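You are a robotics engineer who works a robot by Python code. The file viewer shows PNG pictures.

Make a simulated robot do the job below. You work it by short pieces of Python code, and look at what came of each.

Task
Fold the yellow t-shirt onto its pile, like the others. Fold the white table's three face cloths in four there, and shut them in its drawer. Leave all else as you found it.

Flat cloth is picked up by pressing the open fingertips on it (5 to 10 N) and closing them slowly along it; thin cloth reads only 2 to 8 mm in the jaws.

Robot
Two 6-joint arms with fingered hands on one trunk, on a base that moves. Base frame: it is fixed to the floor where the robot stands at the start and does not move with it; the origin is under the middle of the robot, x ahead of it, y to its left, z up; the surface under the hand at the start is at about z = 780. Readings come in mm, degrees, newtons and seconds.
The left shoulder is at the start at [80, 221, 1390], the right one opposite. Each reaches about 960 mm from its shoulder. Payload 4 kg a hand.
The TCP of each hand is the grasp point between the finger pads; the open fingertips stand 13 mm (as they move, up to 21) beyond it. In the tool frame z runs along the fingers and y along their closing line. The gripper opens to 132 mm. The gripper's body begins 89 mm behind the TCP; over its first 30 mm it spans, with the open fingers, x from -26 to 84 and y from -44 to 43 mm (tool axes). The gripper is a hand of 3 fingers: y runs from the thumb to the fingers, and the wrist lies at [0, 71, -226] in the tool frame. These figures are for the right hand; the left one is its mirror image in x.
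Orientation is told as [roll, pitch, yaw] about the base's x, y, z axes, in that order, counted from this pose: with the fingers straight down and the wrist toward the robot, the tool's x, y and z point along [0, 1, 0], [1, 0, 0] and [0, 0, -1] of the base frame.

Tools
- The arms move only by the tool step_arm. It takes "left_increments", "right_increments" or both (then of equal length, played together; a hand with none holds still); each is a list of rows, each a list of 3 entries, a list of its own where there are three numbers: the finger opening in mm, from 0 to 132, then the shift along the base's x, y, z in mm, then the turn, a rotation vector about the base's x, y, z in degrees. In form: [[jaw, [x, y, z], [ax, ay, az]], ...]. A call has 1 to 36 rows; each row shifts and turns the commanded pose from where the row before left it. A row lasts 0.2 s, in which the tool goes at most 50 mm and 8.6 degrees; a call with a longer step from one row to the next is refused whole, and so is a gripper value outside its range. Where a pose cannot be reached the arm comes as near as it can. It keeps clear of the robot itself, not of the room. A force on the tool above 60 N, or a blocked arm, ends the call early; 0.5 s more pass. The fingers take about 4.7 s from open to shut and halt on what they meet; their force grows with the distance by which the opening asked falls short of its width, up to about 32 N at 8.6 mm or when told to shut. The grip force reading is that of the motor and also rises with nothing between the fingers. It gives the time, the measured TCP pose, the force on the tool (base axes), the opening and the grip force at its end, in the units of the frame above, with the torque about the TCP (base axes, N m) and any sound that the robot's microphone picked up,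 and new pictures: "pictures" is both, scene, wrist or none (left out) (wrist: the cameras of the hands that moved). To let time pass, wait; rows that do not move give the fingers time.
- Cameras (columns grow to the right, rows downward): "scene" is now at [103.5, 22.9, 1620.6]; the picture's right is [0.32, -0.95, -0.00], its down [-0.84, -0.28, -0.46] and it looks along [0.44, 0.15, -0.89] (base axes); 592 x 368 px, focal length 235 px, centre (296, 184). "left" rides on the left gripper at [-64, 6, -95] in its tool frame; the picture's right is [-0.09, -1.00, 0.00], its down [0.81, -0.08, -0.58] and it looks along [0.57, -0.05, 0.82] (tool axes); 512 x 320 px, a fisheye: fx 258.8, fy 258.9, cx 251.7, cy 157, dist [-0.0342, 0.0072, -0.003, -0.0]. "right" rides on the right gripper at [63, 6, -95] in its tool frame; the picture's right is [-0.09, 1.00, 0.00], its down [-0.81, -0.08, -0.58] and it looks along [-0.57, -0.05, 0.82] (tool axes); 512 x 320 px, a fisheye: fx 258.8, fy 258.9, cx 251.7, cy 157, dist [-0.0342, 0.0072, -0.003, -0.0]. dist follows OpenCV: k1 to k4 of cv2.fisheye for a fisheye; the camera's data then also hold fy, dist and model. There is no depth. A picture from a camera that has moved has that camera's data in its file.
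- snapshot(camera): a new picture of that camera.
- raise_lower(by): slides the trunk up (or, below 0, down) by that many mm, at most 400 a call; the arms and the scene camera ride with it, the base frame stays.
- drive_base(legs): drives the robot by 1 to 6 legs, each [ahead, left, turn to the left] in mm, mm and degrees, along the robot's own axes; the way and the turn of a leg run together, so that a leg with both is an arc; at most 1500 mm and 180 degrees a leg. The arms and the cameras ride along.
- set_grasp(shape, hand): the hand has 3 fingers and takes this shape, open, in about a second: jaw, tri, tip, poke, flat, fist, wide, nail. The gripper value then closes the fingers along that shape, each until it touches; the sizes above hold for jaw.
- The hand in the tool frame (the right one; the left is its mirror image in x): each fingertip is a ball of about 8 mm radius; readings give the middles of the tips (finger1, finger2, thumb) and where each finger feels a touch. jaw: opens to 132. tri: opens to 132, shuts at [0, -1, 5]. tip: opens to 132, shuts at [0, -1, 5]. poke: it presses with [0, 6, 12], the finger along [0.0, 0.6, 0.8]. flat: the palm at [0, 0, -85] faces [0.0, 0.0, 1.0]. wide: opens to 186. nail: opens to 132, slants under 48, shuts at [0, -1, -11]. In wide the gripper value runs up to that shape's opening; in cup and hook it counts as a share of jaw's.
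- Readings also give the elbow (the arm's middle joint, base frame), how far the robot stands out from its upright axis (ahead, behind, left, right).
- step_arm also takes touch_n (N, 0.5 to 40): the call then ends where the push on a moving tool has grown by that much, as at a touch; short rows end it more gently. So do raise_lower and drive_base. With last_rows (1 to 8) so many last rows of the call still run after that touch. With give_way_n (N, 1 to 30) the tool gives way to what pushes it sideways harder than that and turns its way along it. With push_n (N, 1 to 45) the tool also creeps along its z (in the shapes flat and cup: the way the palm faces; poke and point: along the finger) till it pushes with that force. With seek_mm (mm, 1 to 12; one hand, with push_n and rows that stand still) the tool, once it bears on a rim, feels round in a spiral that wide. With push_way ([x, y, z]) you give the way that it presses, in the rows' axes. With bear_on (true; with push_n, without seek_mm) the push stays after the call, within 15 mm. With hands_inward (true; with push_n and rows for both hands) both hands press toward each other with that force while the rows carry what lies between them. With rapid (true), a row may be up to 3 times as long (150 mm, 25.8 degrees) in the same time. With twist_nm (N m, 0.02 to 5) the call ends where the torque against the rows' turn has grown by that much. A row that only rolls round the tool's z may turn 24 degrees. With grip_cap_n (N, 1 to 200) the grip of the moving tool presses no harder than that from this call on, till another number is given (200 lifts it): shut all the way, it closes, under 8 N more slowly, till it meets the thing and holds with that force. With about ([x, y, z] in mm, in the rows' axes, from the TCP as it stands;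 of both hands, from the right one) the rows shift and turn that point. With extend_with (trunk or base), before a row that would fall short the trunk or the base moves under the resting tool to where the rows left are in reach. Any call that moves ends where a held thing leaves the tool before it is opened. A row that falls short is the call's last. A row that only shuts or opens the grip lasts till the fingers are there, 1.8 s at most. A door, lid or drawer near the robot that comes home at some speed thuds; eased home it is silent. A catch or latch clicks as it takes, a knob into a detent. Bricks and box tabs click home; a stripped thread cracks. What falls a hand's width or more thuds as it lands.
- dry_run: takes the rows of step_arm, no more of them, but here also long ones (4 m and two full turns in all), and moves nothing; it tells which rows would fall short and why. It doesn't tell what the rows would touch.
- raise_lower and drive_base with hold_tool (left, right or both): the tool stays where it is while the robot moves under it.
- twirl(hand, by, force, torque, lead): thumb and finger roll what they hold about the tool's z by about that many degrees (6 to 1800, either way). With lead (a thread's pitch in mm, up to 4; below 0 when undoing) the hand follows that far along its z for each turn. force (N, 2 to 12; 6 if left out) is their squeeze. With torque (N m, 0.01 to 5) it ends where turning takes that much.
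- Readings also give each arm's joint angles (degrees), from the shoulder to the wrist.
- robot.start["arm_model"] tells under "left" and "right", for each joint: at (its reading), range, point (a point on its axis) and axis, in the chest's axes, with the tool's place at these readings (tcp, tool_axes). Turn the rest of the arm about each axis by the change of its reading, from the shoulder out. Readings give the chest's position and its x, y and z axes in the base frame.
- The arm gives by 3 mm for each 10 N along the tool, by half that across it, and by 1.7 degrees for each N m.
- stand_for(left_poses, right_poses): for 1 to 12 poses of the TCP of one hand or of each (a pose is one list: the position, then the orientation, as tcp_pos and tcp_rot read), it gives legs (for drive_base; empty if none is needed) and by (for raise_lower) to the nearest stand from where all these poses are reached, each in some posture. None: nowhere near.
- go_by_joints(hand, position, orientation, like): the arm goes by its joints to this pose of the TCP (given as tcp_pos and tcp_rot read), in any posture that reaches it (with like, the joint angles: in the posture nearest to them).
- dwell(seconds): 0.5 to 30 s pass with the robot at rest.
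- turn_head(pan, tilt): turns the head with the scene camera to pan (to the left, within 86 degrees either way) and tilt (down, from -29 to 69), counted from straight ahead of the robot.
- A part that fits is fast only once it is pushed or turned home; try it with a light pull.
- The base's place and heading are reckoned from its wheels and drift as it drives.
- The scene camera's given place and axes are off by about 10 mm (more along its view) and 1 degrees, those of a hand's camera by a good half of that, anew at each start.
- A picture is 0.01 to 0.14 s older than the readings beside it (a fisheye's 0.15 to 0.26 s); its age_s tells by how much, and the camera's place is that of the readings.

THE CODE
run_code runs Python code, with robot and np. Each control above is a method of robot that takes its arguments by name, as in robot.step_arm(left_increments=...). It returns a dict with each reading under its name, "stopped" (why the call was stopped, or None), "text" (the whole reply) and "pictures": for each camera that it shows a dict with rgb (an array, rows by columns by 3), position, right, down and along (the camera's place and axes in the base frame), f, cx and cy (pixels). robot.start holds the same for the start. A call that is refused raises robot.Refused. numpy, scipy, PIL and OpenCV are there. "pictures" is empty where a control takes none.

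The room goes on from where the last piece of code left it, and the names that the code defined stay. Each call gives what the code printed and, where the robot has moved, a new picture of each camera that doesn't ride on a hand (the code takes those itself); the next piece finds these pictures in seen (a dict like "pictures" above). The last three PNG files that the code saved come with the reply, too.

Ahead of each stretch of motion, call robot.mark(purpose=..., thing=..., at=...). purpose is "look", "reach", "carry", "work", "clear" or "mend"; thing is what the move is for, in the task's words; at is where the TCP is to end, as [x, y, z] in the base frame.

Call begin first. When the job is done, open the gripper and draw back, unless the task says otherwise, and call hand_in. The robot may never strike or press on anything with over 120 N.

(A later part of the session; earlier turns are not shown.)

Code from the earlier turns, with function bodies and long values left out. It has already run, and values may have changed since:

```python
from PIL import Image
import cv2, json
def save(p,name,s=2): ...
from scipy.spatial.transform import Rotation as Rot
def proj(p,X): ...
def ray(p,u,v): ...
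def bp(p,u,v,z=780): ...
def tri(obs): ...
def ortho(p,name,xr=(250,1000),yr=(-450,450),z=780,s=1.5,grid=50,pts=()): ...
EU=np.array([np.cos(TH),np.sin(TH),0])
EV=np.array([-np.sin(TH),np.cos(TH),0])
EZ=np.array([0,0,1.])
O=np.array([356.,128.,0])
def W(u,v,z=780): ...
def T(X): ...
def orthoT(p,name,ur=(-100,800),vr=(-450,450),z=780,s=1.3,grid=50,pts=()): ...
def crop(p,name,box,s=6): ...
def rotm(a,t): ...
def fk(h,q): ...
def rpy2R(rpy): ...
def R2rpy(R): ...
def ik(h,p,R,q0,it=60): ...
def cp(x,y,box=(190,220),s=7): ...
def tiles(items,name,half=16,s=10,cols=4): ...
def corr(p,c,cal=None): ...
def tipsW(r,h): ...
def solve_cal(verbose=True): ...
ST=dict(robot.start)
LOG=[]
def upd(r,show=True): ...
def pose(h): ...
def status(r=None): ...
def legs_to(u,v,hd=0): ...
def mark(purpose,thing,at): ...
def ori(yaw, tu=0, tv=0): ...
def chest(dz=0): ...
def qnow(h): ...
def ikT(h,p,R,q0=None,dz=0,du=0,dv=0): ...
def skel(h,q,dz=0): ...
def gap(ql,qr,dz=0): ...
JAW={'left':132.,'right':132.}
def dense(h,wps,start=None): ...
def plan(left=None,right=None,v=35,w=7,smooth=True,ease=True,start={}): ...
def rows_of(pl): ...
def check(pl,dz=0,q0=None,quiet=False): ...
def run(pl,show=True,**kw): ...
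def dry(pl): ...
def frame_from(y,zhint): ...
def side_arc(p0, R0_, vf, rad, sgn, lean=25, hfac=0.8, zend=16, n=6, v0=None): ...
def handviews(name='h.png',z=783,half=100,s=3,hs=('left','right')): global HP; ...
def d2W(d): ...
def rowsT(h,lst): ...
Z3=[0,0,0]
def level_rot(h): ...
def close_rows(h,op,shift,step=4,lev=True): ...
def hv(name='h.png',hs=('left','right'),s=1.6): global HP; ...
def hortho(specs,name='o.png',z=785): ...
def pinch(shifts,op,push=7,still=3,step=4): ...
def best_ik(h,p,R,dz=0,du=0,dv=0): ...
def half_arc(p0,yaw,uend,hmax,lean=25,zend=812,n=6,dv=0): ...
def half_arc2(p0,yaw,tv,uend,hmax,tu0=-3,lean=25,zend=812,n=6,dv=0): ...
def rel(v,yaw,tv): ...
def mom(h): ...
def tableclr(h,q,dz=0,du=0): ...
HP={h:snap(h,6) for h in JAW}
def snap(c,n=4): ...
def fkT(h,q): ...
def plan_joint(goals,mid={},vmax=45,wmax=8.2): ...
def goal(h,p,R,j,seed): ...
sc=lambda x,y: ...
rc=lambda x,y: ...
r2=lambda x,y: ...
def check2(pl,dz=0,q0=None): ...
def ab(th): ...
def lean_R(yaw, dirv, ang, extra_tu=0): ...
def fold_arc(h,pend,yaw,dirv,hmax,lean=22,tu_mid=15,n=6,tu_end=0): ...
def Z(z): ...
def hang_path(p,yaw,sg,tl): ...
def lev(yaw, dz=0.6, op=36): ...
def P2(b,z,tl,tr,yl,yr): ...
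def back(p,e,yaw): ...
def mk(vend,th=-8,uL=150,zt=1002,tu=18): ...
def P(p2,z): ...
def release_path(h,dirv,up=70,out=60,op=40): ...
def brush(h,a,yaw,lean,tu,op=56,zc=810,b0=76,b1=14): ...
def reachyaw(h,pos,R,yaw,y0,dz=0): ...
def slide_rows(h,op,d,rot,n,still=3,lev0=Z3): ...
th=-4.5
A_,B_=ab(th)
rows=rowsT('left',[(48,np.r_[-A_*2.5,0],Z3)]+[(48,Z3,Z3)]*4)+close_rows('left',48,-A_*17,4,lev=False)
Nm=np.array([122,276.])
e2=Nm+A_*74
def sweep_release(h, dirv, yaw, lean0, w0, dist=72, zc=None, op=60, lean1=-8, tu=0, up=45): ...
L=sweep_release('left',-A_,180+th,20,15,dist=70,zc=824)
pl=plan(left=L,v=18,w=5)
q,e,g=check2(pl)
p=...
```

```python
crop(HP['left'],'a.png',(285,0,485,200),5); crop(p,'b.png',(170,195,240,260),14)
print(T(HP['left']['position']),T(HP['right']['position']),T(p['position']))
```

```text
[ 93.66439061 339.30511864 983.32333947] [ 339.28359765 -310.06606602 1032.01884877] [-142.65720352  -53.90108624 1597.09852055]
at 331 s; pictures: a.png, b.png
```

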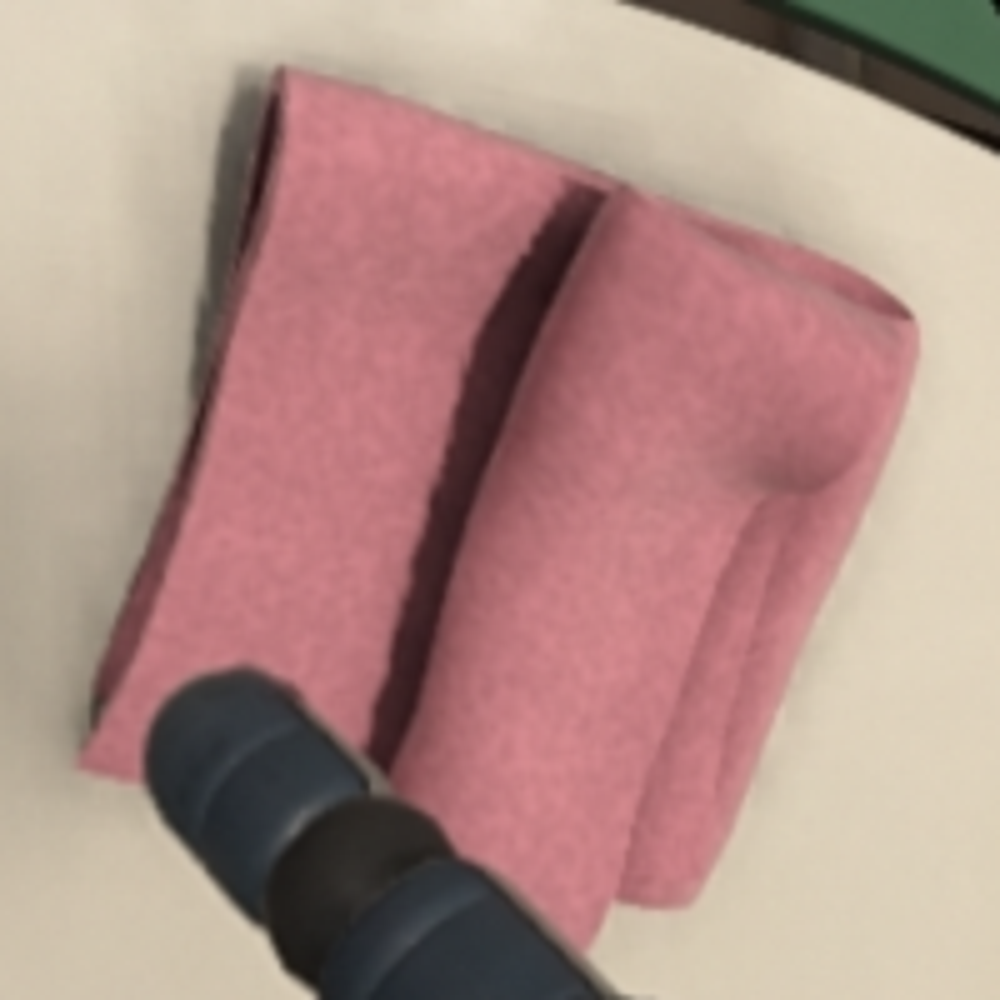

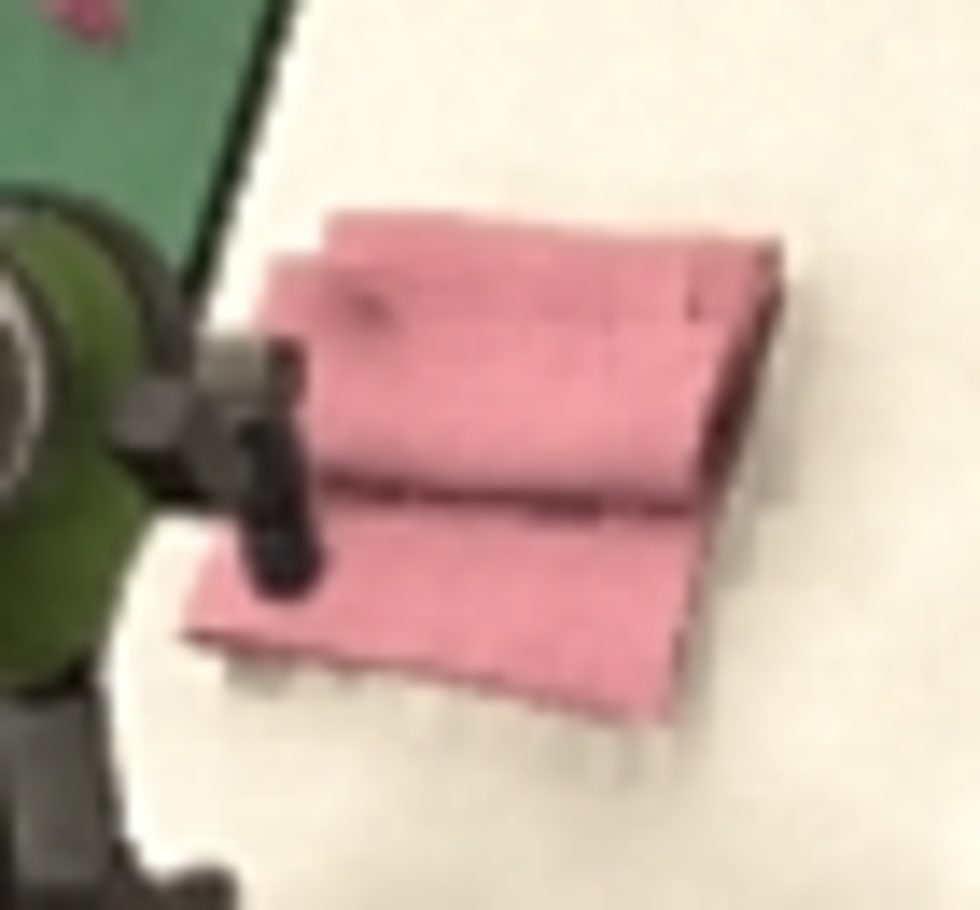

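```python
def sideT(p,name,p0,dirv,sr,zr,s=6,grid=10):
    ss=np.arange(sr[0],sr[1],1/s); zs=np.arange(zr[1],zr[0],-1/s); ZZ,SS=np.meshgrid(zs,ss,indexing='ij')
    UU=p0[0]+SS*dirv[0]; VV=p0[1]+SS*dirv[1]; X=O+UU[...,None]*EU+VV[...,None]*EV+ZZ[...,None]*EZ
    uv=proj(p,X).astype(np.float32); im=np.ascontiguousarray(cv2.remap(p['rgb'],uv[...,0],uv[...,1],cv2.INTER_CUBIC)); ov=im.copy()
    for x in range(int(np.ceil(sr[0]/grid))*grid,int(sr[1]),grid): c=int((x-sr[0])*s); cv2.line(ov,(c,0),(c,im.shape[0]),(0,0,0),1)
    for z in range(int(np.ceil(zr[0]/grid))*grid,int(zr[1]),grid): r=int((zr[1]-z)*s); cv2.line(ov,(0,r),(im.shape[1],r),(0,0,0),1)
    im=cv2.addWeighted(ov,0.2,im,0.8,0)
    for x in range(int(np.ceil(sr[0]/grid))*grid,int(sr[1]),grid): cv2.putText(im,str(x),(int((x-sr[0])*s)+2,12),0,0.4,(0,0,255),1,cv2.LINE_AA)
    for z in range(int(np.ceil(zr[0]/grid))*grid,int(zr[1]),grid): cv2.putText(im,str(z),(2,int((zr[1]-z)*s)-2),0,0.4,(255,0,0),1,cv2.LINE_AA)
    if name: Image.fromarray(im).save(name)
    return im
sideT(snap('right',8),'a.png',(0,225),A_,(90,270),(765,875));
```

```text
at 331 s; pictures: a.png
```

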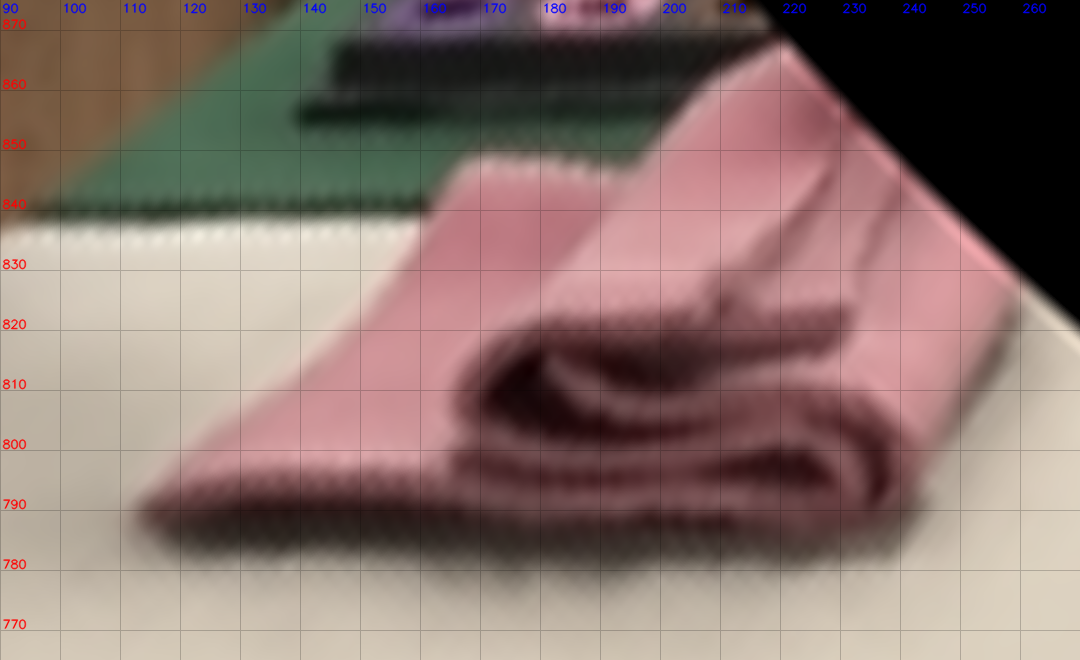

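```python
def two_tips(h,t_th,t_f):
    # pose and opening that put the thumb tip at t_th and the middle of the finger tips at t_f
    t_th=np.array(t_th,float);t_f=np.array(t_f,float); y=t_f-t_th; L=np.linalg.norm(y); y/=L
    z=np.array([0,0,-1.]); z=z-y*(z@y); z/=np.linalg.norm(z); R=np.stack([np.cross(y,z),y,z],1)
    return ((t_th+t_f)/2-z*4.6,R,max(L-17,0))
c0=np.array([122,274.])
S=lambda s,z: P(c0+A_*s,z)
wp=[two_tips('left',S(120,872),S(0,852)),two_tips('left',S(133,835),S(10,812)),two_tips('left',S(133,820),S(11,797))]
JAW['left']=60.
pl=plan(left=wp,v=16,w=5); q,e,g=check2(pl); print([ (w[0].round(),round(w[2])) for w in wp])
if e<3 and g>10:
    mark('mend','pink face cloth',wp[-1][0]); run(pl)
    print([T(x).round(1) for x in tipsW(ST,'left')])
    hv(hs=('left',),s=2); sideT(snap('right',8),'a.png',(0,284),A_,(90,280),(765,875));
```

```text
rows 13 {'left': {'err': np.float64(0.3), 'margin': 11, 'dq': 4, 'q': [21.0, -15.0, 119.0, 24.0, -59.0, 149.0]}} gap 312 umax 209
  table clearance 102
[(array([181., 269., 867.]), 105), (array([192., 268., 828.]), 108), (array([193., 268., 813.]), 107)]
t=333.6 stop=None
 l p=[192.8 268.3 812.9] rpy=[  0.  11. 176.] w=108.1 gf=0.2 F=[-0.1 -0.7  2.5]
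 r p=[ 284.7 -290.4  925. ] rpy=[   5.    1. -100.] w=35.3 gf=0.0 F=[ 0.1  0.7 -0.6]
 {"left joints allow a turn about the tool's z of": [90.0, -10.0], 'stops so far': 1}
[array([134.7, 285.1, 797. ]), array([131.6, 260.5, 796.6]), array([255. , 263.2, 820.5])]
at 334 s; pictures: scene, h.png, a.png
```

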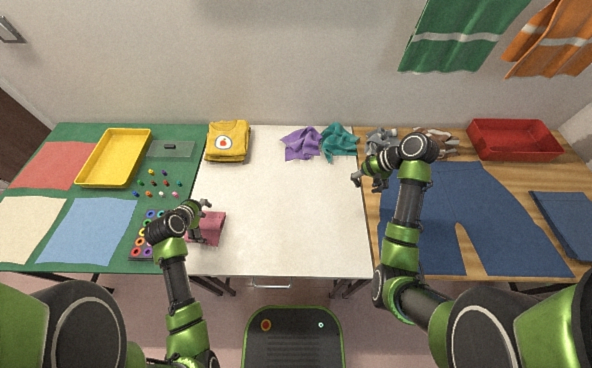

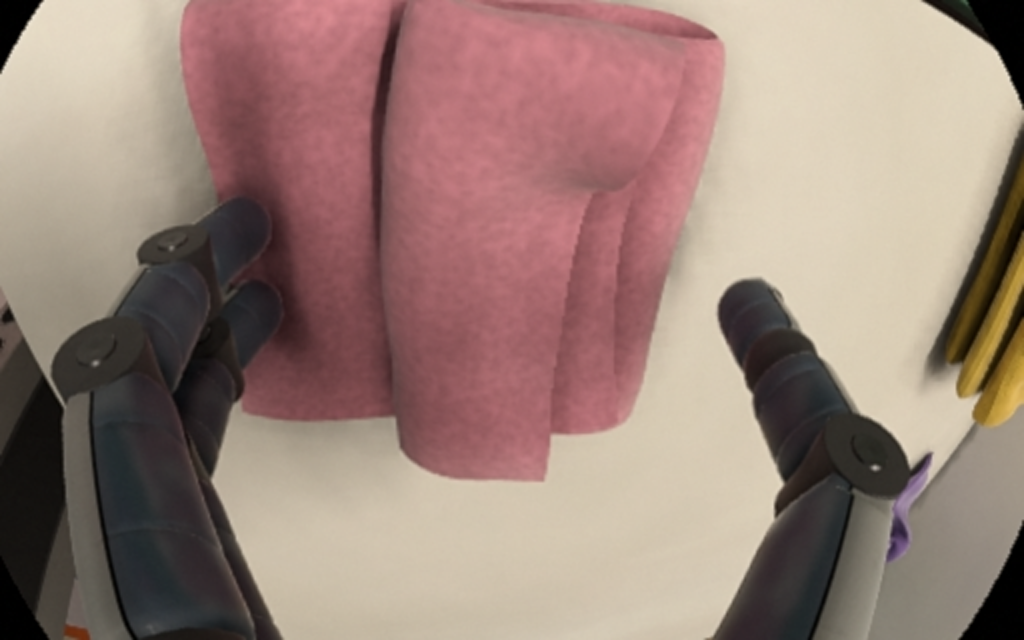

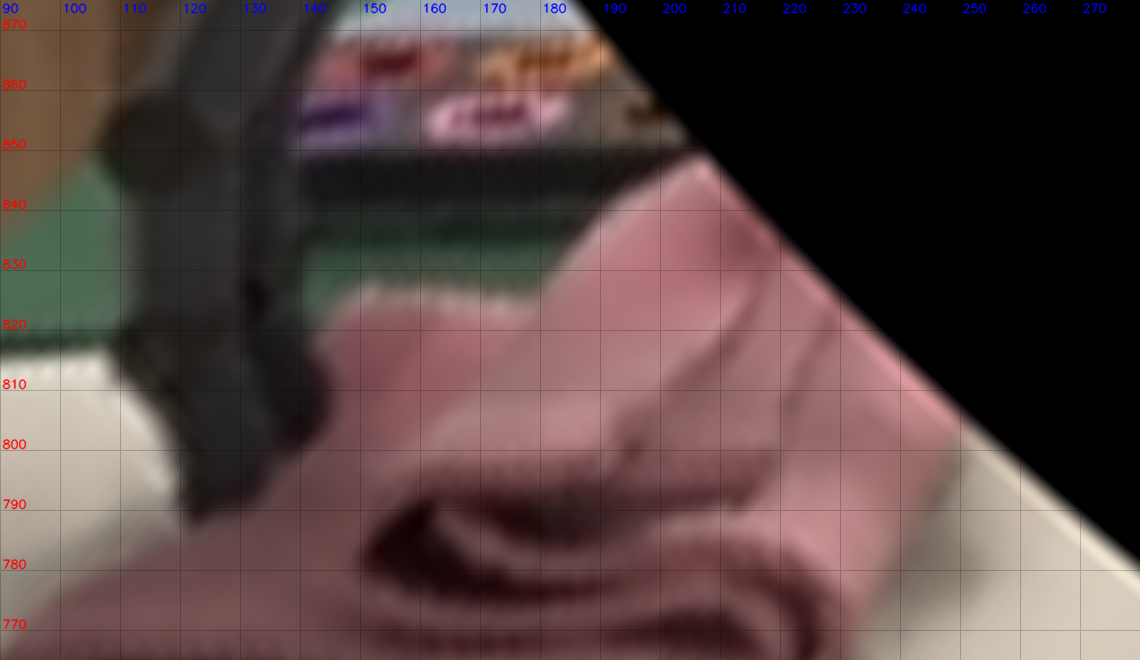

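```python
JAW['left']=107.
ss=np.arange(128,56,-5.); zz=np.interp(ss,[55,85,115,128],[820,817,816,819])
wp=[two_tips('left',S(s,z),S(11,796)) for s,z in zip(ss,zz)]
pl={'left':(np.array([pose('left')[0]]+[w[0] for w in wp]),Rot.from_matrix([pose('left')[1]]+[w[1] for w in wp]),np.array([107]+[w[2] for w in wp]))}
q,e,g=check2(pl)
if e<3:
    mark('work','pink face cloth',wp[-1][0]); run(pl)
    print([T(x).round(1) for x in tipsW(ST,'left')])
    hv(hs=('left',),s=2); sideT(snap('right',8),'a.png',(0,225),A_,(90,280),(765,895));
```

```text
rows 15 {'left': {'err': np.float64(0.2), 'margin': 24, 'dq': 6, 'q': [33.0, -28.0, 121.0, 53.0, -46.0, 120.0]}} gap 298 umax 205
  table clearance 89
t=337.2 stop=None
 l p=[164.4 270.4 811. ] rpy=[ -0.  19. 176.] w=15.4 gf=3.1 F=[-0.3 -0.9  1.2]
 r p=[ 284.8 -290.4  925. ] rpy=[   5.    1. -100.] w=35.3 gf=0.1 F=[ 0.2  0.4 -0.6]
 {"left joints allow a turn about the tool's z of": [90.0, 0.0], 'stops so far': 1}
[array([155.7, 283.3, 804.9]), array([153.2, 259.4, 803.5]), array([176.3, 269.3, 812.3])]
at 337 s; pictures: scene, h.png, a.png
```

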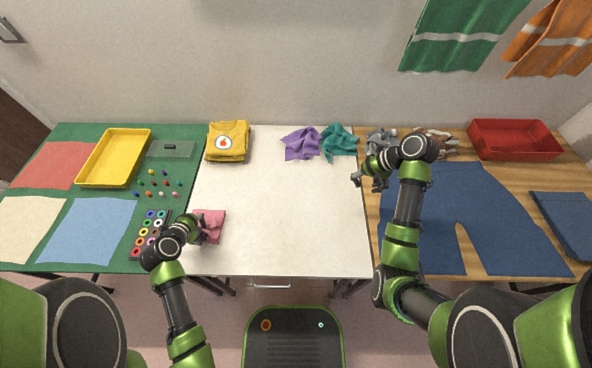

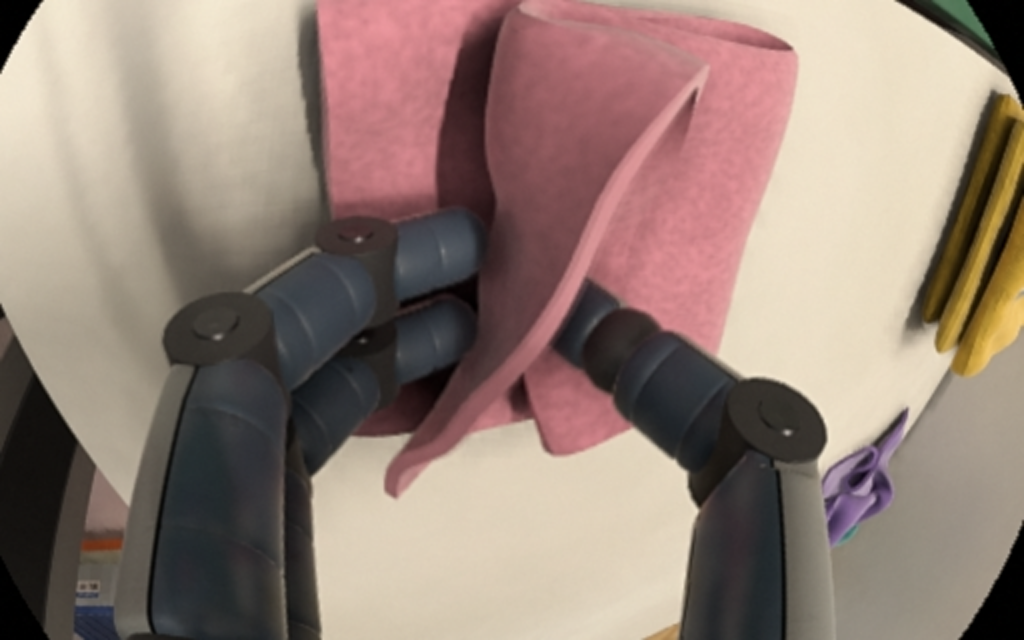

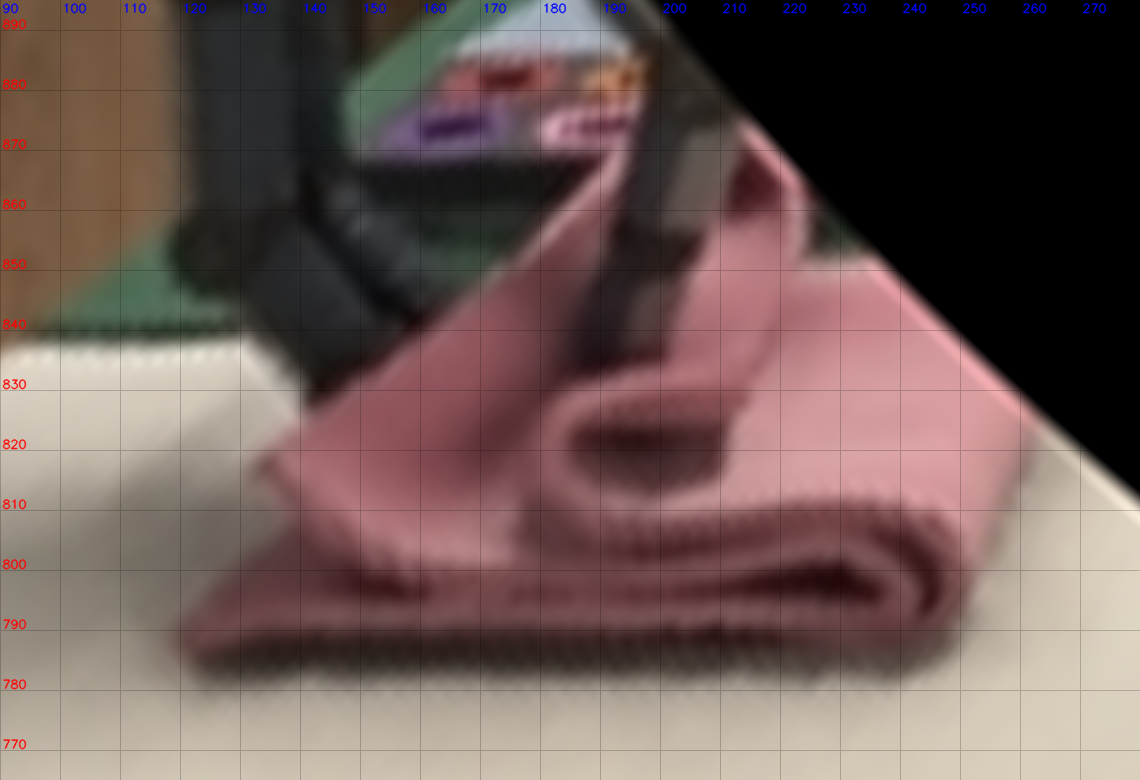

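```python
print(LOG[-1]['text']); print(LOG[-2]['text'][:900])
```

```text
time_s: 337.2
left_tcp_pos: [597.7, 332.3, 811.0]
left_tcp_rot: [-0.1, 18.7, 157.0]
left_ft_force: [-0.6, -0.7, 1.2]
left_moment: [0.12, 0.01, 0.06]
left_grip_width: 15.4
left_grip_force: 3.1
left_shape: jaw
left_fingertips: [[-12.1, 11.1, 2.7], [11.9, 12.1, 3.8], [0.2, -11.8, 2.6]]
left_joint angles: [28.3, -23.7, 0.0, 121.9, 37.7, -50.9, 134.9]
left_elbow: [130.0, 323.0, 991.0]
right_tcp_pos: [533.9, -237.8, 925.0]
right_tcp_rot: [4.7, 1.0, -118.6]
right_ft_force: [0.3, 0.3, -0.6]
right_moment: [-0.01, 0.05, -0.02]
right_grip_width: 35.3
right_grip_force: 0.1
right_shape: jaw
right_fingertips: [[12.3, 26.3, 5.7], [-12.2, 26.0, 6.3], [-0.1, -27.2, 3.8]]
right_joint angles: [12.9, 13.2, 0.0, 110.2, 45.2, -112.2, 108.5]
right_elbow: [216.0, -138.0, 993.0]
left joints allow a turn about the tool's z of: [90.0, 0.0]
trunk travel left (down, up): [-602.0, 238.0]
robot x, y, heading: [103.3, 158.1, -17.6]
stands out: [610.0, 290.0, 410.0, 370.0]
chest position: [102.9, 157.8, 1349.7]
chest axes: [[0.9532, -0.3022, -0.0015], [0.3022, 0.9532, 0.0002], [0.0014, -0.0006, 1.0]]
head pan, tilt: [0.0, 58.0]
stops so far: 1
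time_s: 333.6
left_tcp_pos: [624.0, 321.3, 812.9]
left_tcp_rot: [0.2, 10.6, 157.0]
left_ft_force: [-0.3, -0.6, 2.5]
left_moment: [0.15, 0.07, 0.04]
left_grip_width: 108.1
left_grip_force: 0.2
left_shape: jaw
left_fingertips: [[-12.2, 61.2, 4.7], [12.6, 62.4, 5.0], [0.2, -62.7, 4.0]]
left_joint angles: [21.9, -15.6, 0.0, 119.2, 24.7, -58.8, 148.6]
left_elbow: [180.0, 340.0, 978.0]
right_tcp_pos: [533.9, -237.7, 925.0]
right_tcp_rot: [4.7, 1.0, -118.6]
right_ft_force: [0.3, 0.6, -0.6]
right_moment: [-0.07, 0.05, -0.02]
right_grip_width: 35.3
right_grip_force: 0.0
right_shape: jaw
right_fingertips: [[12.3, 26.3, 5.7], [-12.2, 26.0, 6.3], [-0.1, -27.2, 3.8]]
right_joint angles: [12.9, 13.1, 0.0, 110.2, 45.3, -112.2, 108.5]
right_elbow: [216.0, -138.0, 993.0]
left joints allow a turn about the tool's z of: [90.0, -10.0]
trunk travel left (down, up): [-602.0, 238.0]
robot x, y, heading: [103.3
at 337 s; pictures: none, as the robot has not moved
```

```python
pl2=plan(left=[wp[-1]],v=5,w=2,ease=False)
r=robot.dry_run(**rows_of(pl2)); print(r['text'])
print(rows_of(pl)['left_increments'][-6:])
save(snap('left'),'a.png',2)
```

```text
every row is in reach
left fingertips at the last pose, as now bent (base frame): [[585.0, 351.0, 803.0], [575.0, 330.0, 803.0], [601.0, 332.0, 815.0]]
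[[58.056245576234346, [-2.388083570013184, 1.0136813344745241, 0.12331687910295841], [-0.47705726531128095, -1.1238764871169984, 1.3517613152347302e-14]], [53.42648649478407, [-2.4099481668771845, 1.0229623052098482, 0.21350371727316997], [-0.6014761048526461, -1.4169889046035538, -1.9680273995793162e-14]], [48.85468851949723, [-2.4239860346509112, 1.0289210265530742, 0.204552620353752], [-0.6855421176014306, -1.6150360196231555, 4.5523467510021053e-14]], [44.35380998764461, [-2.4404838331120215, 1.0359239265227589, 0.19282615142981285], [-0.7869555367429766, -1.8539510630340434, -3.8963800901229486e-14]], [39.94067087767758, [-2.459864864093756, 1.0441506860866772, 0.17729051537446594], [-0.9102161366654491, -2.144334838974255, 3.975967200319294e-14]], [35.63734415792653, [-2.4825294315881505, 1.0537712242082977, 0.15648633832597625], [-1.061048034719382, -2.4996725228462924, -2.1073147072823556e-14]]]
at 337 s; pictures: scene, a.png
```

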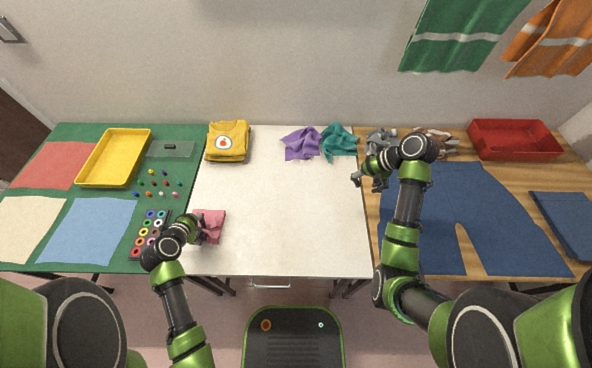

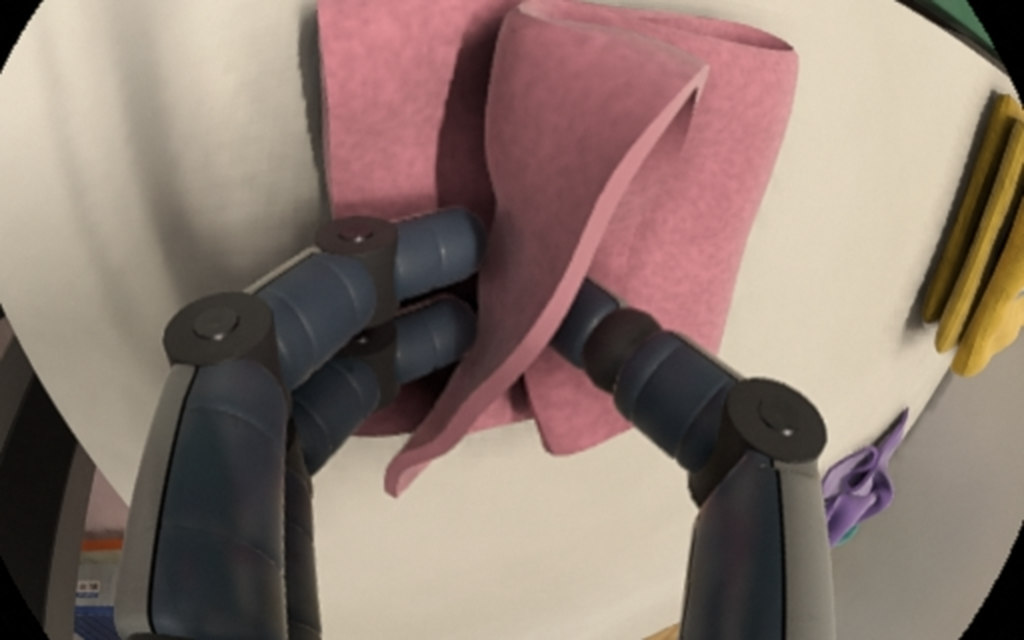

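```python
JAW['left']=15.
S2=lambda s,b,z: P(c0+A_*s+B_*b,z)
wp=[two_tips('left',S2(55,3,815),S2(19,3,809)),two_tips('left',S2(52,12,823),S2(-2,12,822)),two_tips('left',S2(38,20,829),S2(-30,20,835)),two_tips('left',S2(10,22,826),S2(-62,22,836)),two_tips('left',S2(-15,22,830),S2(-87,22,840)),two_tips('left',S2(-28,15,875),S2(-100,15,885))]
print([(w[0].round(),round(w[2])) for w in wp])
pl=plan(left=wp,v=14,w=4); q,e,g=check2(pl)
if e<3 and g>10:
    mark('work','pink face cloth',wp[-1][0]); run(pl); print(pose('left')[0]-wp[-1][0])
    hv(hs=('left',),s=2); sideT(snap('right',8),'a.png',(0,225),A_,(70,280),(765,895),s=5)
    p=snap('scene'); orthoT(p,'o2.png',ur=(20,340),vr=(100,420),z=798,s=2.4,grid=20)
```

```text
[(array([158., 274., 817.]), 19), (array([148., 284., 827.]), 37), (array([128., 294., 837.]), 51), (array([ 98., 298., 836.]), 56), (array([ 74., 300., 840.]), 56), (array([ 60., 294., 885.]), 56)]
rows 17 {'left': {'err': np.float64(0.3), 'margin': 9, 'dq': 5, 'q': [32.0, -18.0, 138.0, 19.0, -93.0, 148.0]}} gap 308 umax 182
  table clearance 96
t=341.5 stop=None
 l p=[ 60.1 294.5 884.5] rpy=[ -0.  -8. 176.] w=55.3 gf=0.0 F=[-0.1 -0.6  0.2]
 r p=[ 284.8 -290.3  925. ] rpy=[   5.    1. -100.] w=35.3 gf=0.0 F=[-0.4  0.3 -0.9]
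 {"left joints allow a turn about the tool's z of": [40.0, -20.0], 'stops so far': 1}
[ 0.06016532  0.55094333 -0.05626446]
at 342 s; pictures: scene, h.png, a.png, o2.png
```

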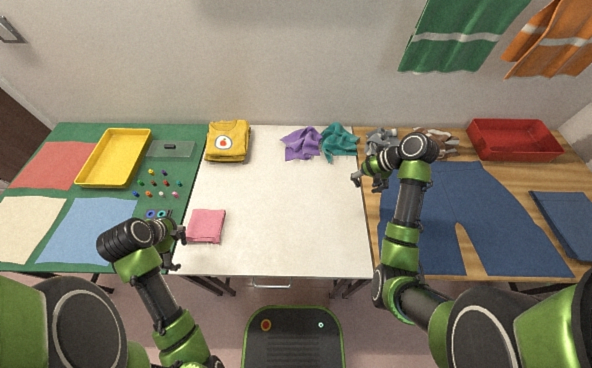

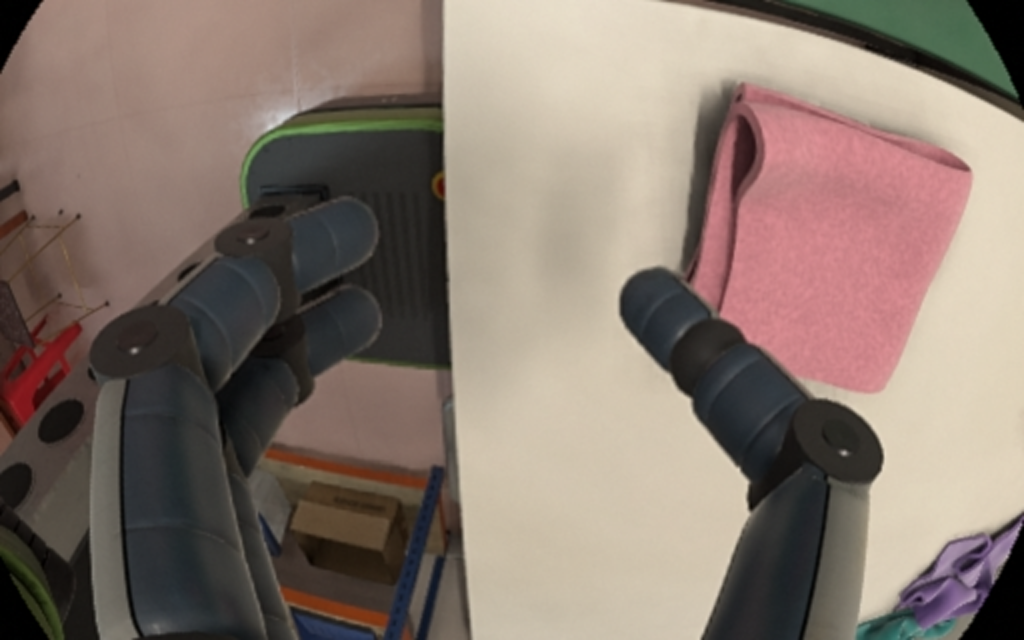

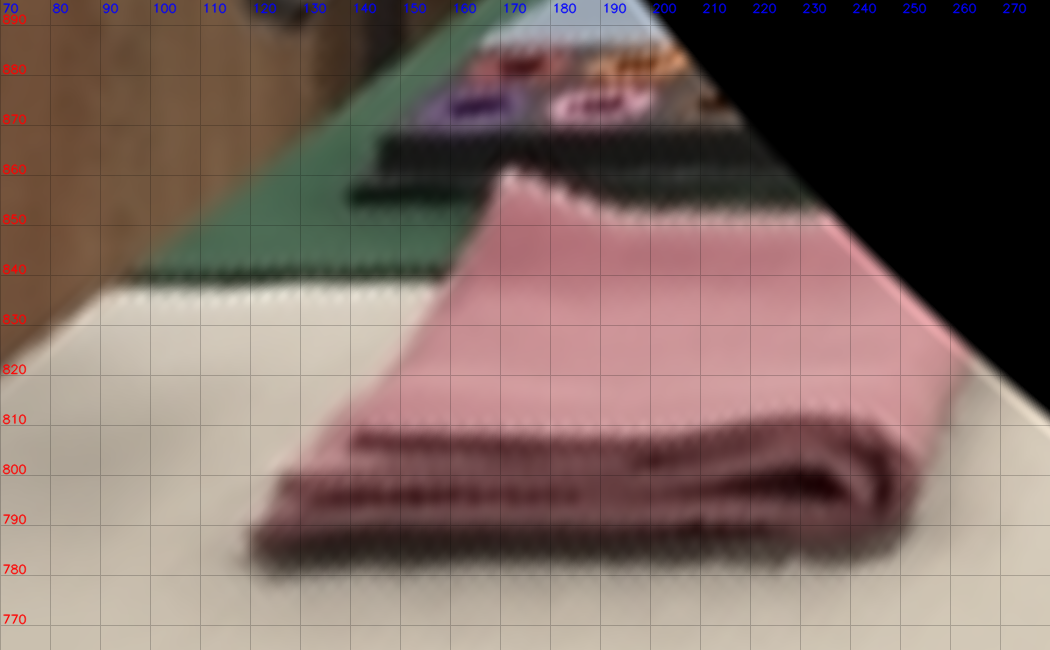

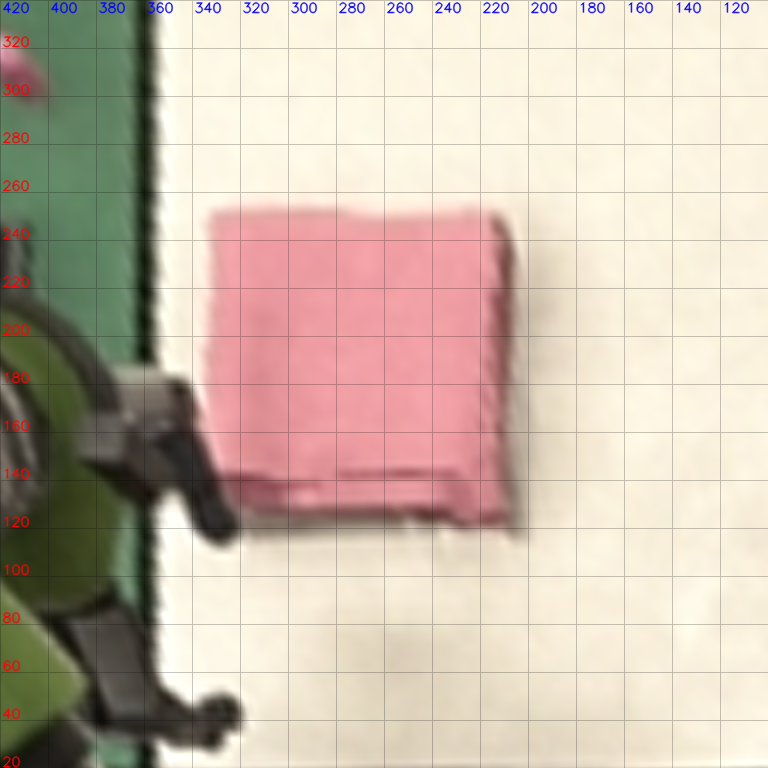

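```python
p=snap('scene',8); orthoT(p,'o.png',ur=(440,760),vr=(-360,80),z=785,s=2.8,grid=20); crop(p,'a.png',(272,112,368,172),12)
for dz in (0,-100,-150,-200,-250):
    for nm,h,pos,R,y0,yaw in (('purpleNL','left',(530,-34,797),lev(90),176,90),('tealNL','left',(510,-225,797),lev(90),176,90),('tealNL_r','right',(510,-225,797),lev(-90),-100,-90),('foldL','left',(180,120,797),lev(85),176,85),('foldR','right',(360,100,797),lev(-95),-100,-95)):
        q0,e,mg=reachyaw(h,pos,R,yaw,y0,dz); print(dz,nm,q0.round(),round(e,1),round(mg))
```

```text
0 purpleNL [-12.  63.   5.  39. -62.  85.] 62.0 3
0 tealNL [-27.  58.  18.  34. -56. 104.] 98.1 16
0 tealNL_r [  2.  54.  20.  38. -77.  79.] 29.6 18
0 foldL [   1.   -2.  107.   39. -106.   94.] 0.0 9
0 foldR [-30.  40.  45.  33. -65. 117.] 0.0 43
-100 purpleNL [-12.  70.   5.  39. -69.  89.] 30.8 3
-100 tealNL [-27.  63.  22.  34. -65. 108.] 64.3 20
-100 tealNL_r [  2.  60.  24.  38. -86.  85.] 0.2 22
-100 foldL [   1.    2.  120.   44. -115.  106.] 19.1 0
-100 foldR [-30.  39.  63.  31. -80. 126.] 0.0 35
-150 purpleNL [-12.  73.   7.  38. -74.  92.] 19.7 5
-150 tealNL [-27.  65.  25.  34. -69. 110.] 49.0 23
-150 tealNL_r [  2.  58.  37.  38. -95.  92.] 0.1 20
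-150 foldL [   1.    7.  124.   48. -115.  114.] 52.9 0
-150 foldR [-30.  41.  69.  30. -86. 130.] 0.0 29
-200 purpleNL [-12.  76.   9.  38. -78.  95.] 11.5 7
-200 tealNL [-27.  79.   2.  36. -64. 105.] 44.3 0
-200 tealNL_r [   2.   58.   44.   39. -101.   97.] 0.0 14
-200 foldL [   2.   12.  128.   54. -115.  123.] 86.2 0
-200 foldR [-30.  44.  73.  30. -92. 133.] 0.0 23
-250 purpleNL [-12.  80.   8.  37. -81.  98.] 3.8 6
-250 tealNL [-27.  82.   5.  35. -69. 109.] 39.7 3
-250 tealNL_r [   2.   61.   48.   40. -106.  101.] 0.0 9
-250 foldL [   3.   20.  130.   63. -115.  134.] 115.4 0
-250 foldR [-30.  47.  75.  30. -97. 136.] 0.0 18
at 342 s; pictures: o.png, a.png
```

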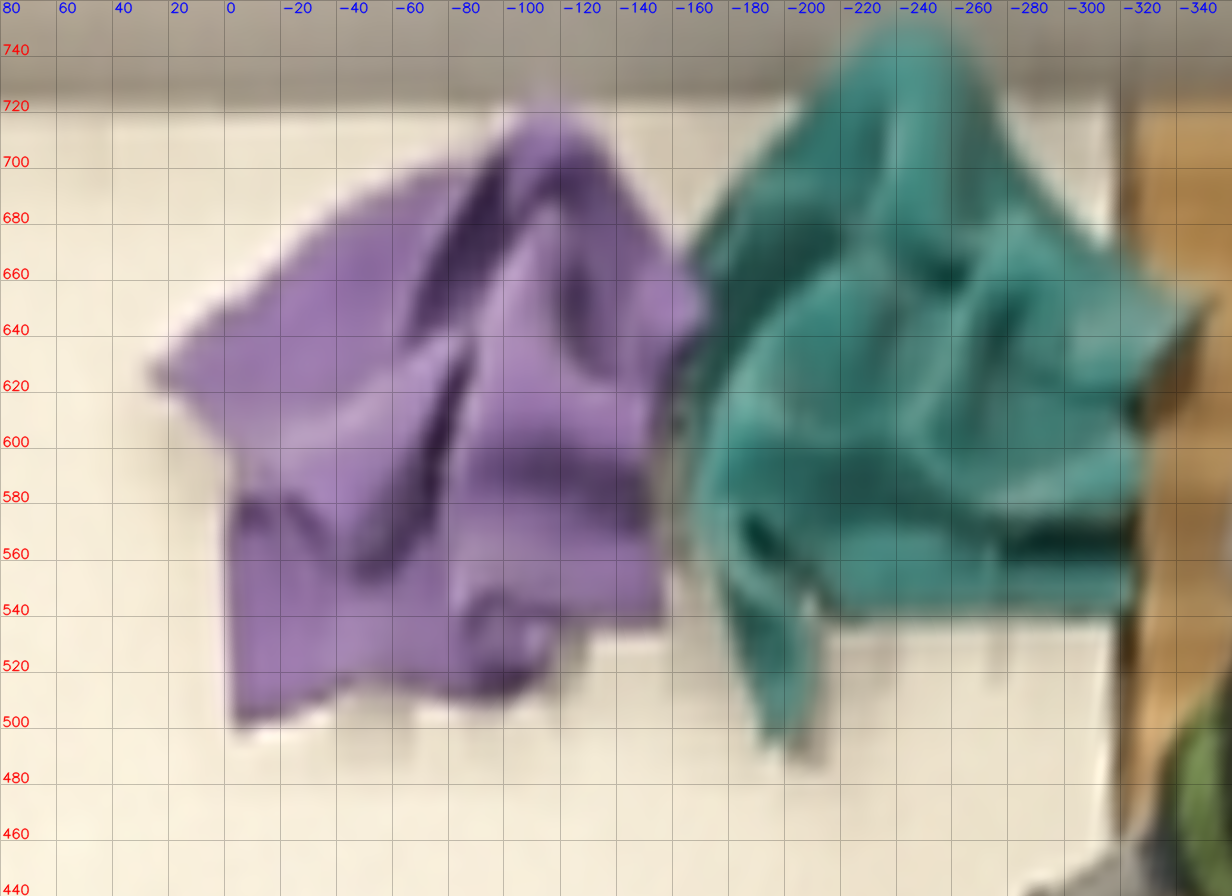

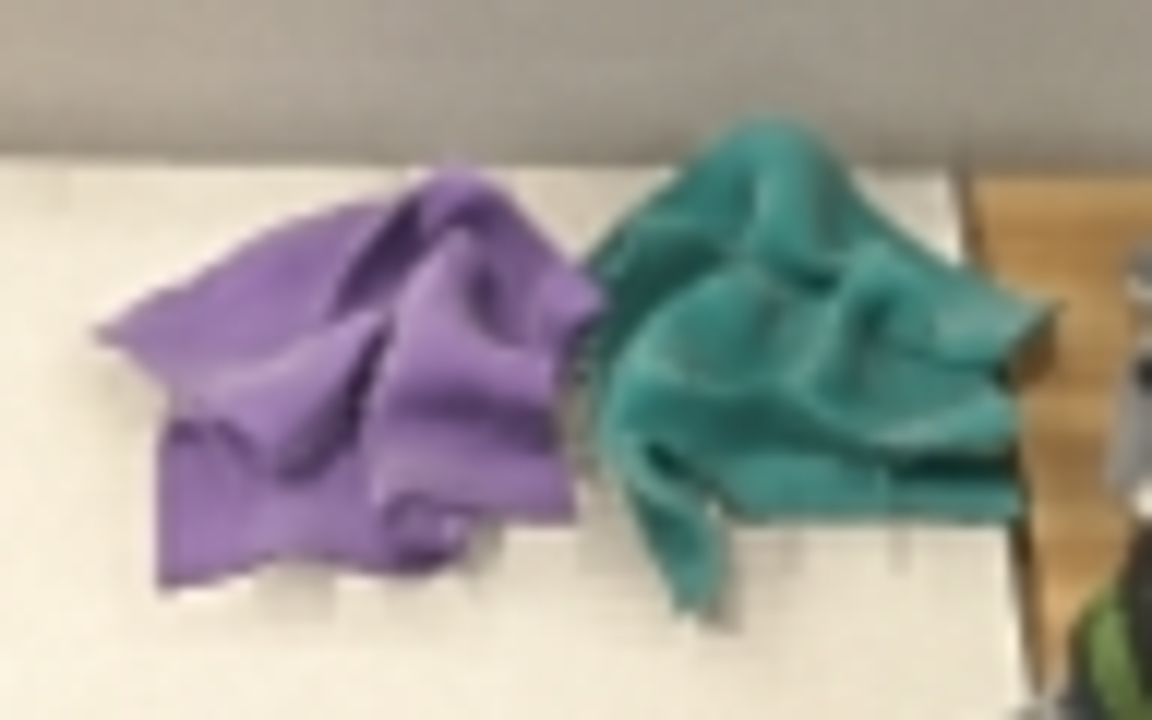

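```python
def lev_t(yaw,tu,op=36,dz=0.3):
    # hand tilted forward by tu, then tipped about its x so that the thumb and the lower finger are level
    R=Rot.from_rotvec(np.radians([0,-tu,0])).as_matrix()@rpy2R([0,0,yaw])
    for _ in range(4):
        zf=min((R@[s*12,op/2+8,5.3])[2] for s in (-1,1)); zt=(R@[0,-op/2-9,4])[2]
        ax=np.cross(R[:,1],[0,0,1.]); ax/=np.linalg.norm(ax)
        R=Rot.from_rotvec(ax*(zt+dz-zf)/(op+17)).as_matrix()@R
    return R
Rp=lev_t(100,15)
JAW['left']=56.
L=[(P([250,170],900),ori(145,6),46),(P([450,10],870),ori(108,14),34),(P([524,-33],825),Rp,34),(P([526,-33],812),Rp,34)]
pl=plan(left=L,v=42,w=7.5); q,e,g=check2(pl)
print(reachyaw('left',(528,-33,796),Rp,100,176))
if e<3 and g>10:
    mark('reach','purple face cloth',(528,-33,797)); run(pl)
    handviews('h.png',z=785,half=100,s=3.5,hs=('left',)); print([T(x).round(1) for x in tipsW(ST,'left')])
```

```text
rows 17 {'left': {'err': np.float64(10.7), 'margin': 6, 'dq': 30, 'q': [-15.0, 61.0, 8.0, 37.0, -47.0, 88.0]}} gap 240 umax 583
  table clearance 103
(array([-15.14504136,  59.51278879,   7.53950936,  37.31228519,
       -45.46475259,  86.78082738]), np.float64(18.936337076028142), np.float64(5.5395093602244))
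at 342 s; pictures: none, as the robot has not moved
```

```python
for dz in (0,-40,-80):
    for yaw in (100,110):
        for tu in (15,20,25):
            q0,e,mg=reachyaw('left',(526,-33,796),lev_t(yaw,tu),yaw,176,dz); print(dz,yaw,tu,q0.round(),round(e,1),round(mg))
    print('  fold',[ (np.round(reachyaw('left',pp,lev(85),85,176,dz)[0][4])) for pp in ((180,120,797),(210,120,797))])
```

```text
0 100 15 [-15.  59.   8.  37. -46.  87.] 17.3 6
0 100 20 [-16.  59.   7.  37. -41.  83.] 4.6 5
0 100 25 [-17.  49.  27.  31. -45.  89.] 0.1 25
0 110 15 [-16.  59.   7.  33. -40.  99.] 16.4 5
0 110 20 [-17.  60.   6.  33. -36.  96.] 6.0 4
0 110 25 [-18.  60.   2.  33. -31.  92.] 0.2 0
  fold [np.float64(-106.0), np.float64(-105.0)]
-40 100 15 [-15.  63.   6.  37. -48.  88.] 0.1 4
-40 100 20 [-16.  49.  34.  29. -56.  96.] 0.1 32
-40 100 25 [-17.  44.  42.  27. -55.  95.] 0.0 40
-40 110 15 [-16.  56.  21.  29. -50. 105.] 0.2 19
-40 110 20 [ -17.   63.   16.   27.  -45. -172.] 311.2 0
-40 110 25 [-11.  62.  17. 164.  98. 172.] 471.6 0
  fold [np.float64(-111.0), np.float64(-110.0)]
-80 100 15 [-15.  52.  36.  30. -64. 100.] 0.0 34
-80 100 20 [-16.  47.  45.  27. -63. 100.] 0.0 43
-80 100 25 [-17.  43.  51.  25. -62.  99.] 0.0 49
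-80 110 15 [ -16.   51.   37. -155.   60.  -68.] 0.0 9
-80 110 20 [-17.  47.  44.  22. -59. 112.] 0.0 42
-80 110 25 [-18.  44.  49.  19. -58. 111.] 0.0 47
  fold [np.float64(-115.0), np.float64(-115.0)]
at 342 s; pictures: none, as the robot has not moved
```

```python
mark('reach','purple face cloth',(528,-33,797))
r=upd(robot.raise_lower(by=-55))
L=[(P([110,240],868),ori(166,0),52),(P([280,130],890),ori(138,7),44),(P([460,5],865),ori(107,14),34),(P([523,-32],825),Rp,34),(P([525,-33],812),Rp,34)]
pl=plan(left=L,v=42,w=7.5); q,e,g=check2(pl)
if e<3 and g>10:
    run(pl)
    handviews('h.png',z=785,half=100,s=3.5,hs=('left',)); print([T(x).round(1) for x in tipsW(ST,'left')])
```

```text
t=342.7 stop=None
 l p=[ 59.9 294.1 830.2] rpy=[ -0.  -8. 176.] w=55.3 gf=0.0 F=[ 0.3 -0.1  1. ]
 r p=[ 284.8 -290.5  871. ] rpy=[   5.    1. -100.] w=35.3 gf=0.0 F=[ 0.6  0.4 -0.5]
 {'stops so far': 1}
rows 17 {'left': {'err': np.float64(0.2), 'margin': 6, 'dq': 18, 'q': [-15.0, 52.0, 35.0, 30.0, -63.0, 100.0]}} gap 239 umax 585
  table clearance 100
t=347.2 stop=None
 l p=[524.8 -33.5 811.3] rpy=[-15.  -5. 100.] w=35.0 gf=0.0 F=[0.2 0.1 0.4]
 r p=[ 284.7 -290.7  870. ] rpy=[   5.    1. -100.] w=35.3 gf=0.0 F=[ 0.2  0.3 -0.6]
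 {"left joints allow a turn about the tool's z of": [10.0, -50.0], 'stops so far': 1}
[array([533.8,  -6.6, 811.3]), array([510.2,  -9.5, 806.4]), array([530. , -58.3, 804.8])]
at 347 s; pictures: scene, h.png
```

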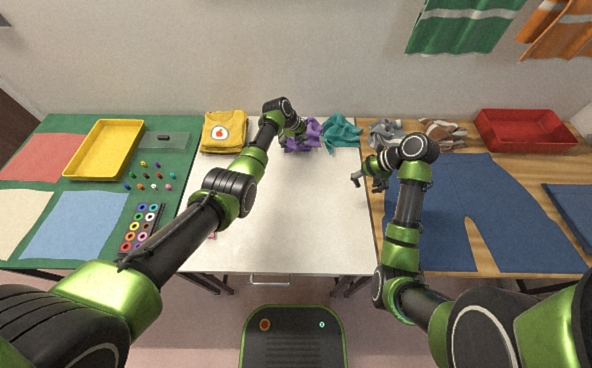

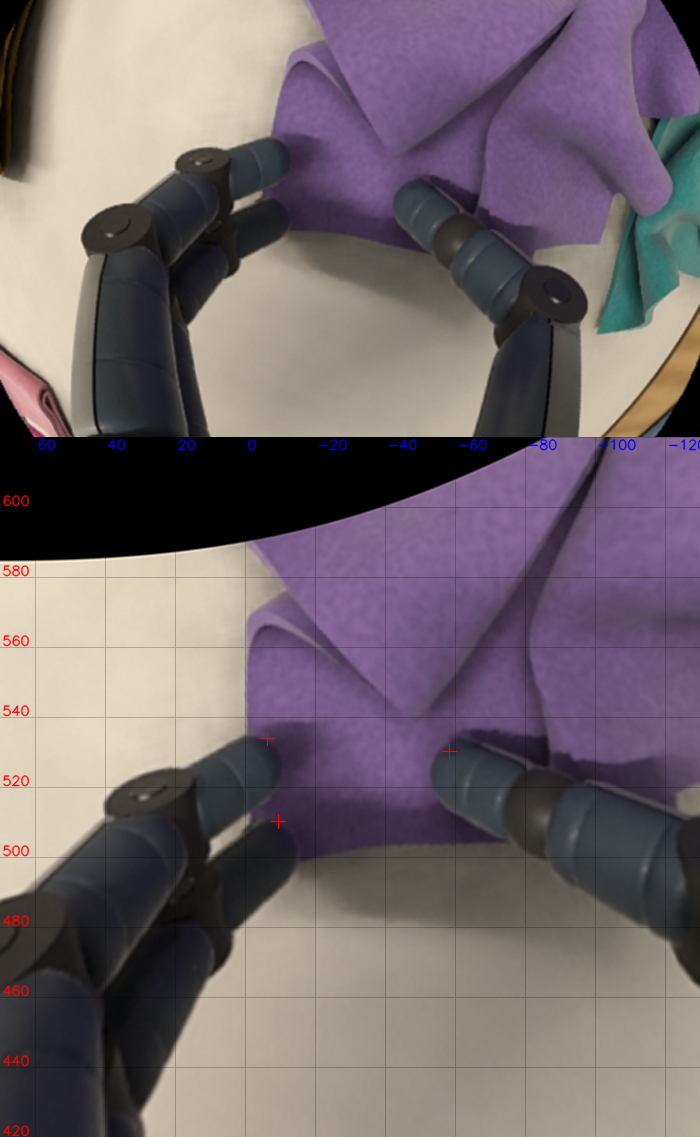

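```python
Rc=pose('left')[1]; yv=Rc[:2,1]/np.linalg.norm(Rc[:2,1])
R1=Rot.from_rotvec(-np.radians(0.9)*np.cross(np.r_[yv,0],[0,0,1.])).as_matrix()@Rc
print([ (R1@np.array(t)).round(1) for t in ST['left_fingertips']])
JAW['left']=34.
pl=plan(left=[(P([522,-31.5],802),R1,34)],v=6,ease=False); run(pl,show=False)
rows=rowsT('left',[(34,Z3,Z3)]*4)+close_rows('left',34,-yv*13,4,lev=False)
r=upd(robot.step_arm(left_increments=rows,push_n=7,push_way=[0,0,-1])); JAW['left']=0.
handviews('h.png',z=785,half=100,s=3.5,hs=('left',)); print(ST['left_fingertips'])
```

```text
[array([ 9.1, 27. , -0.4]), array([-14.5,  23.9,  -5.3]), array([  5.3, -24.9,  -6.1])]
t=351.2 stop=None
 l p=[525.2 -42.9 795.2] rpy=[-15.  -4. 100.] w=10.8 gf=32.3 F=[0.2 2.6 7.2]
 r p=[ 284.4 -290.6  870.3] rpy=[   5.    1. -100.] w=35.3 gf=0.0 F=[ 0.5  0.3 -0.5]
 {'left_mean force': [0.68, 2.28, 7.13], 'right_mean force': [0.41, 0.18, -0.46], "left joints allow a turn about the tool's z of": [10.0, -50.0], 'stops so far': 1}
[[-11.9, 8.2, 2.8], [12.2, 7.7, 2.2], [0.2, -4.9, -1.2]]
at 351 s; pictures: scene, h.png
```

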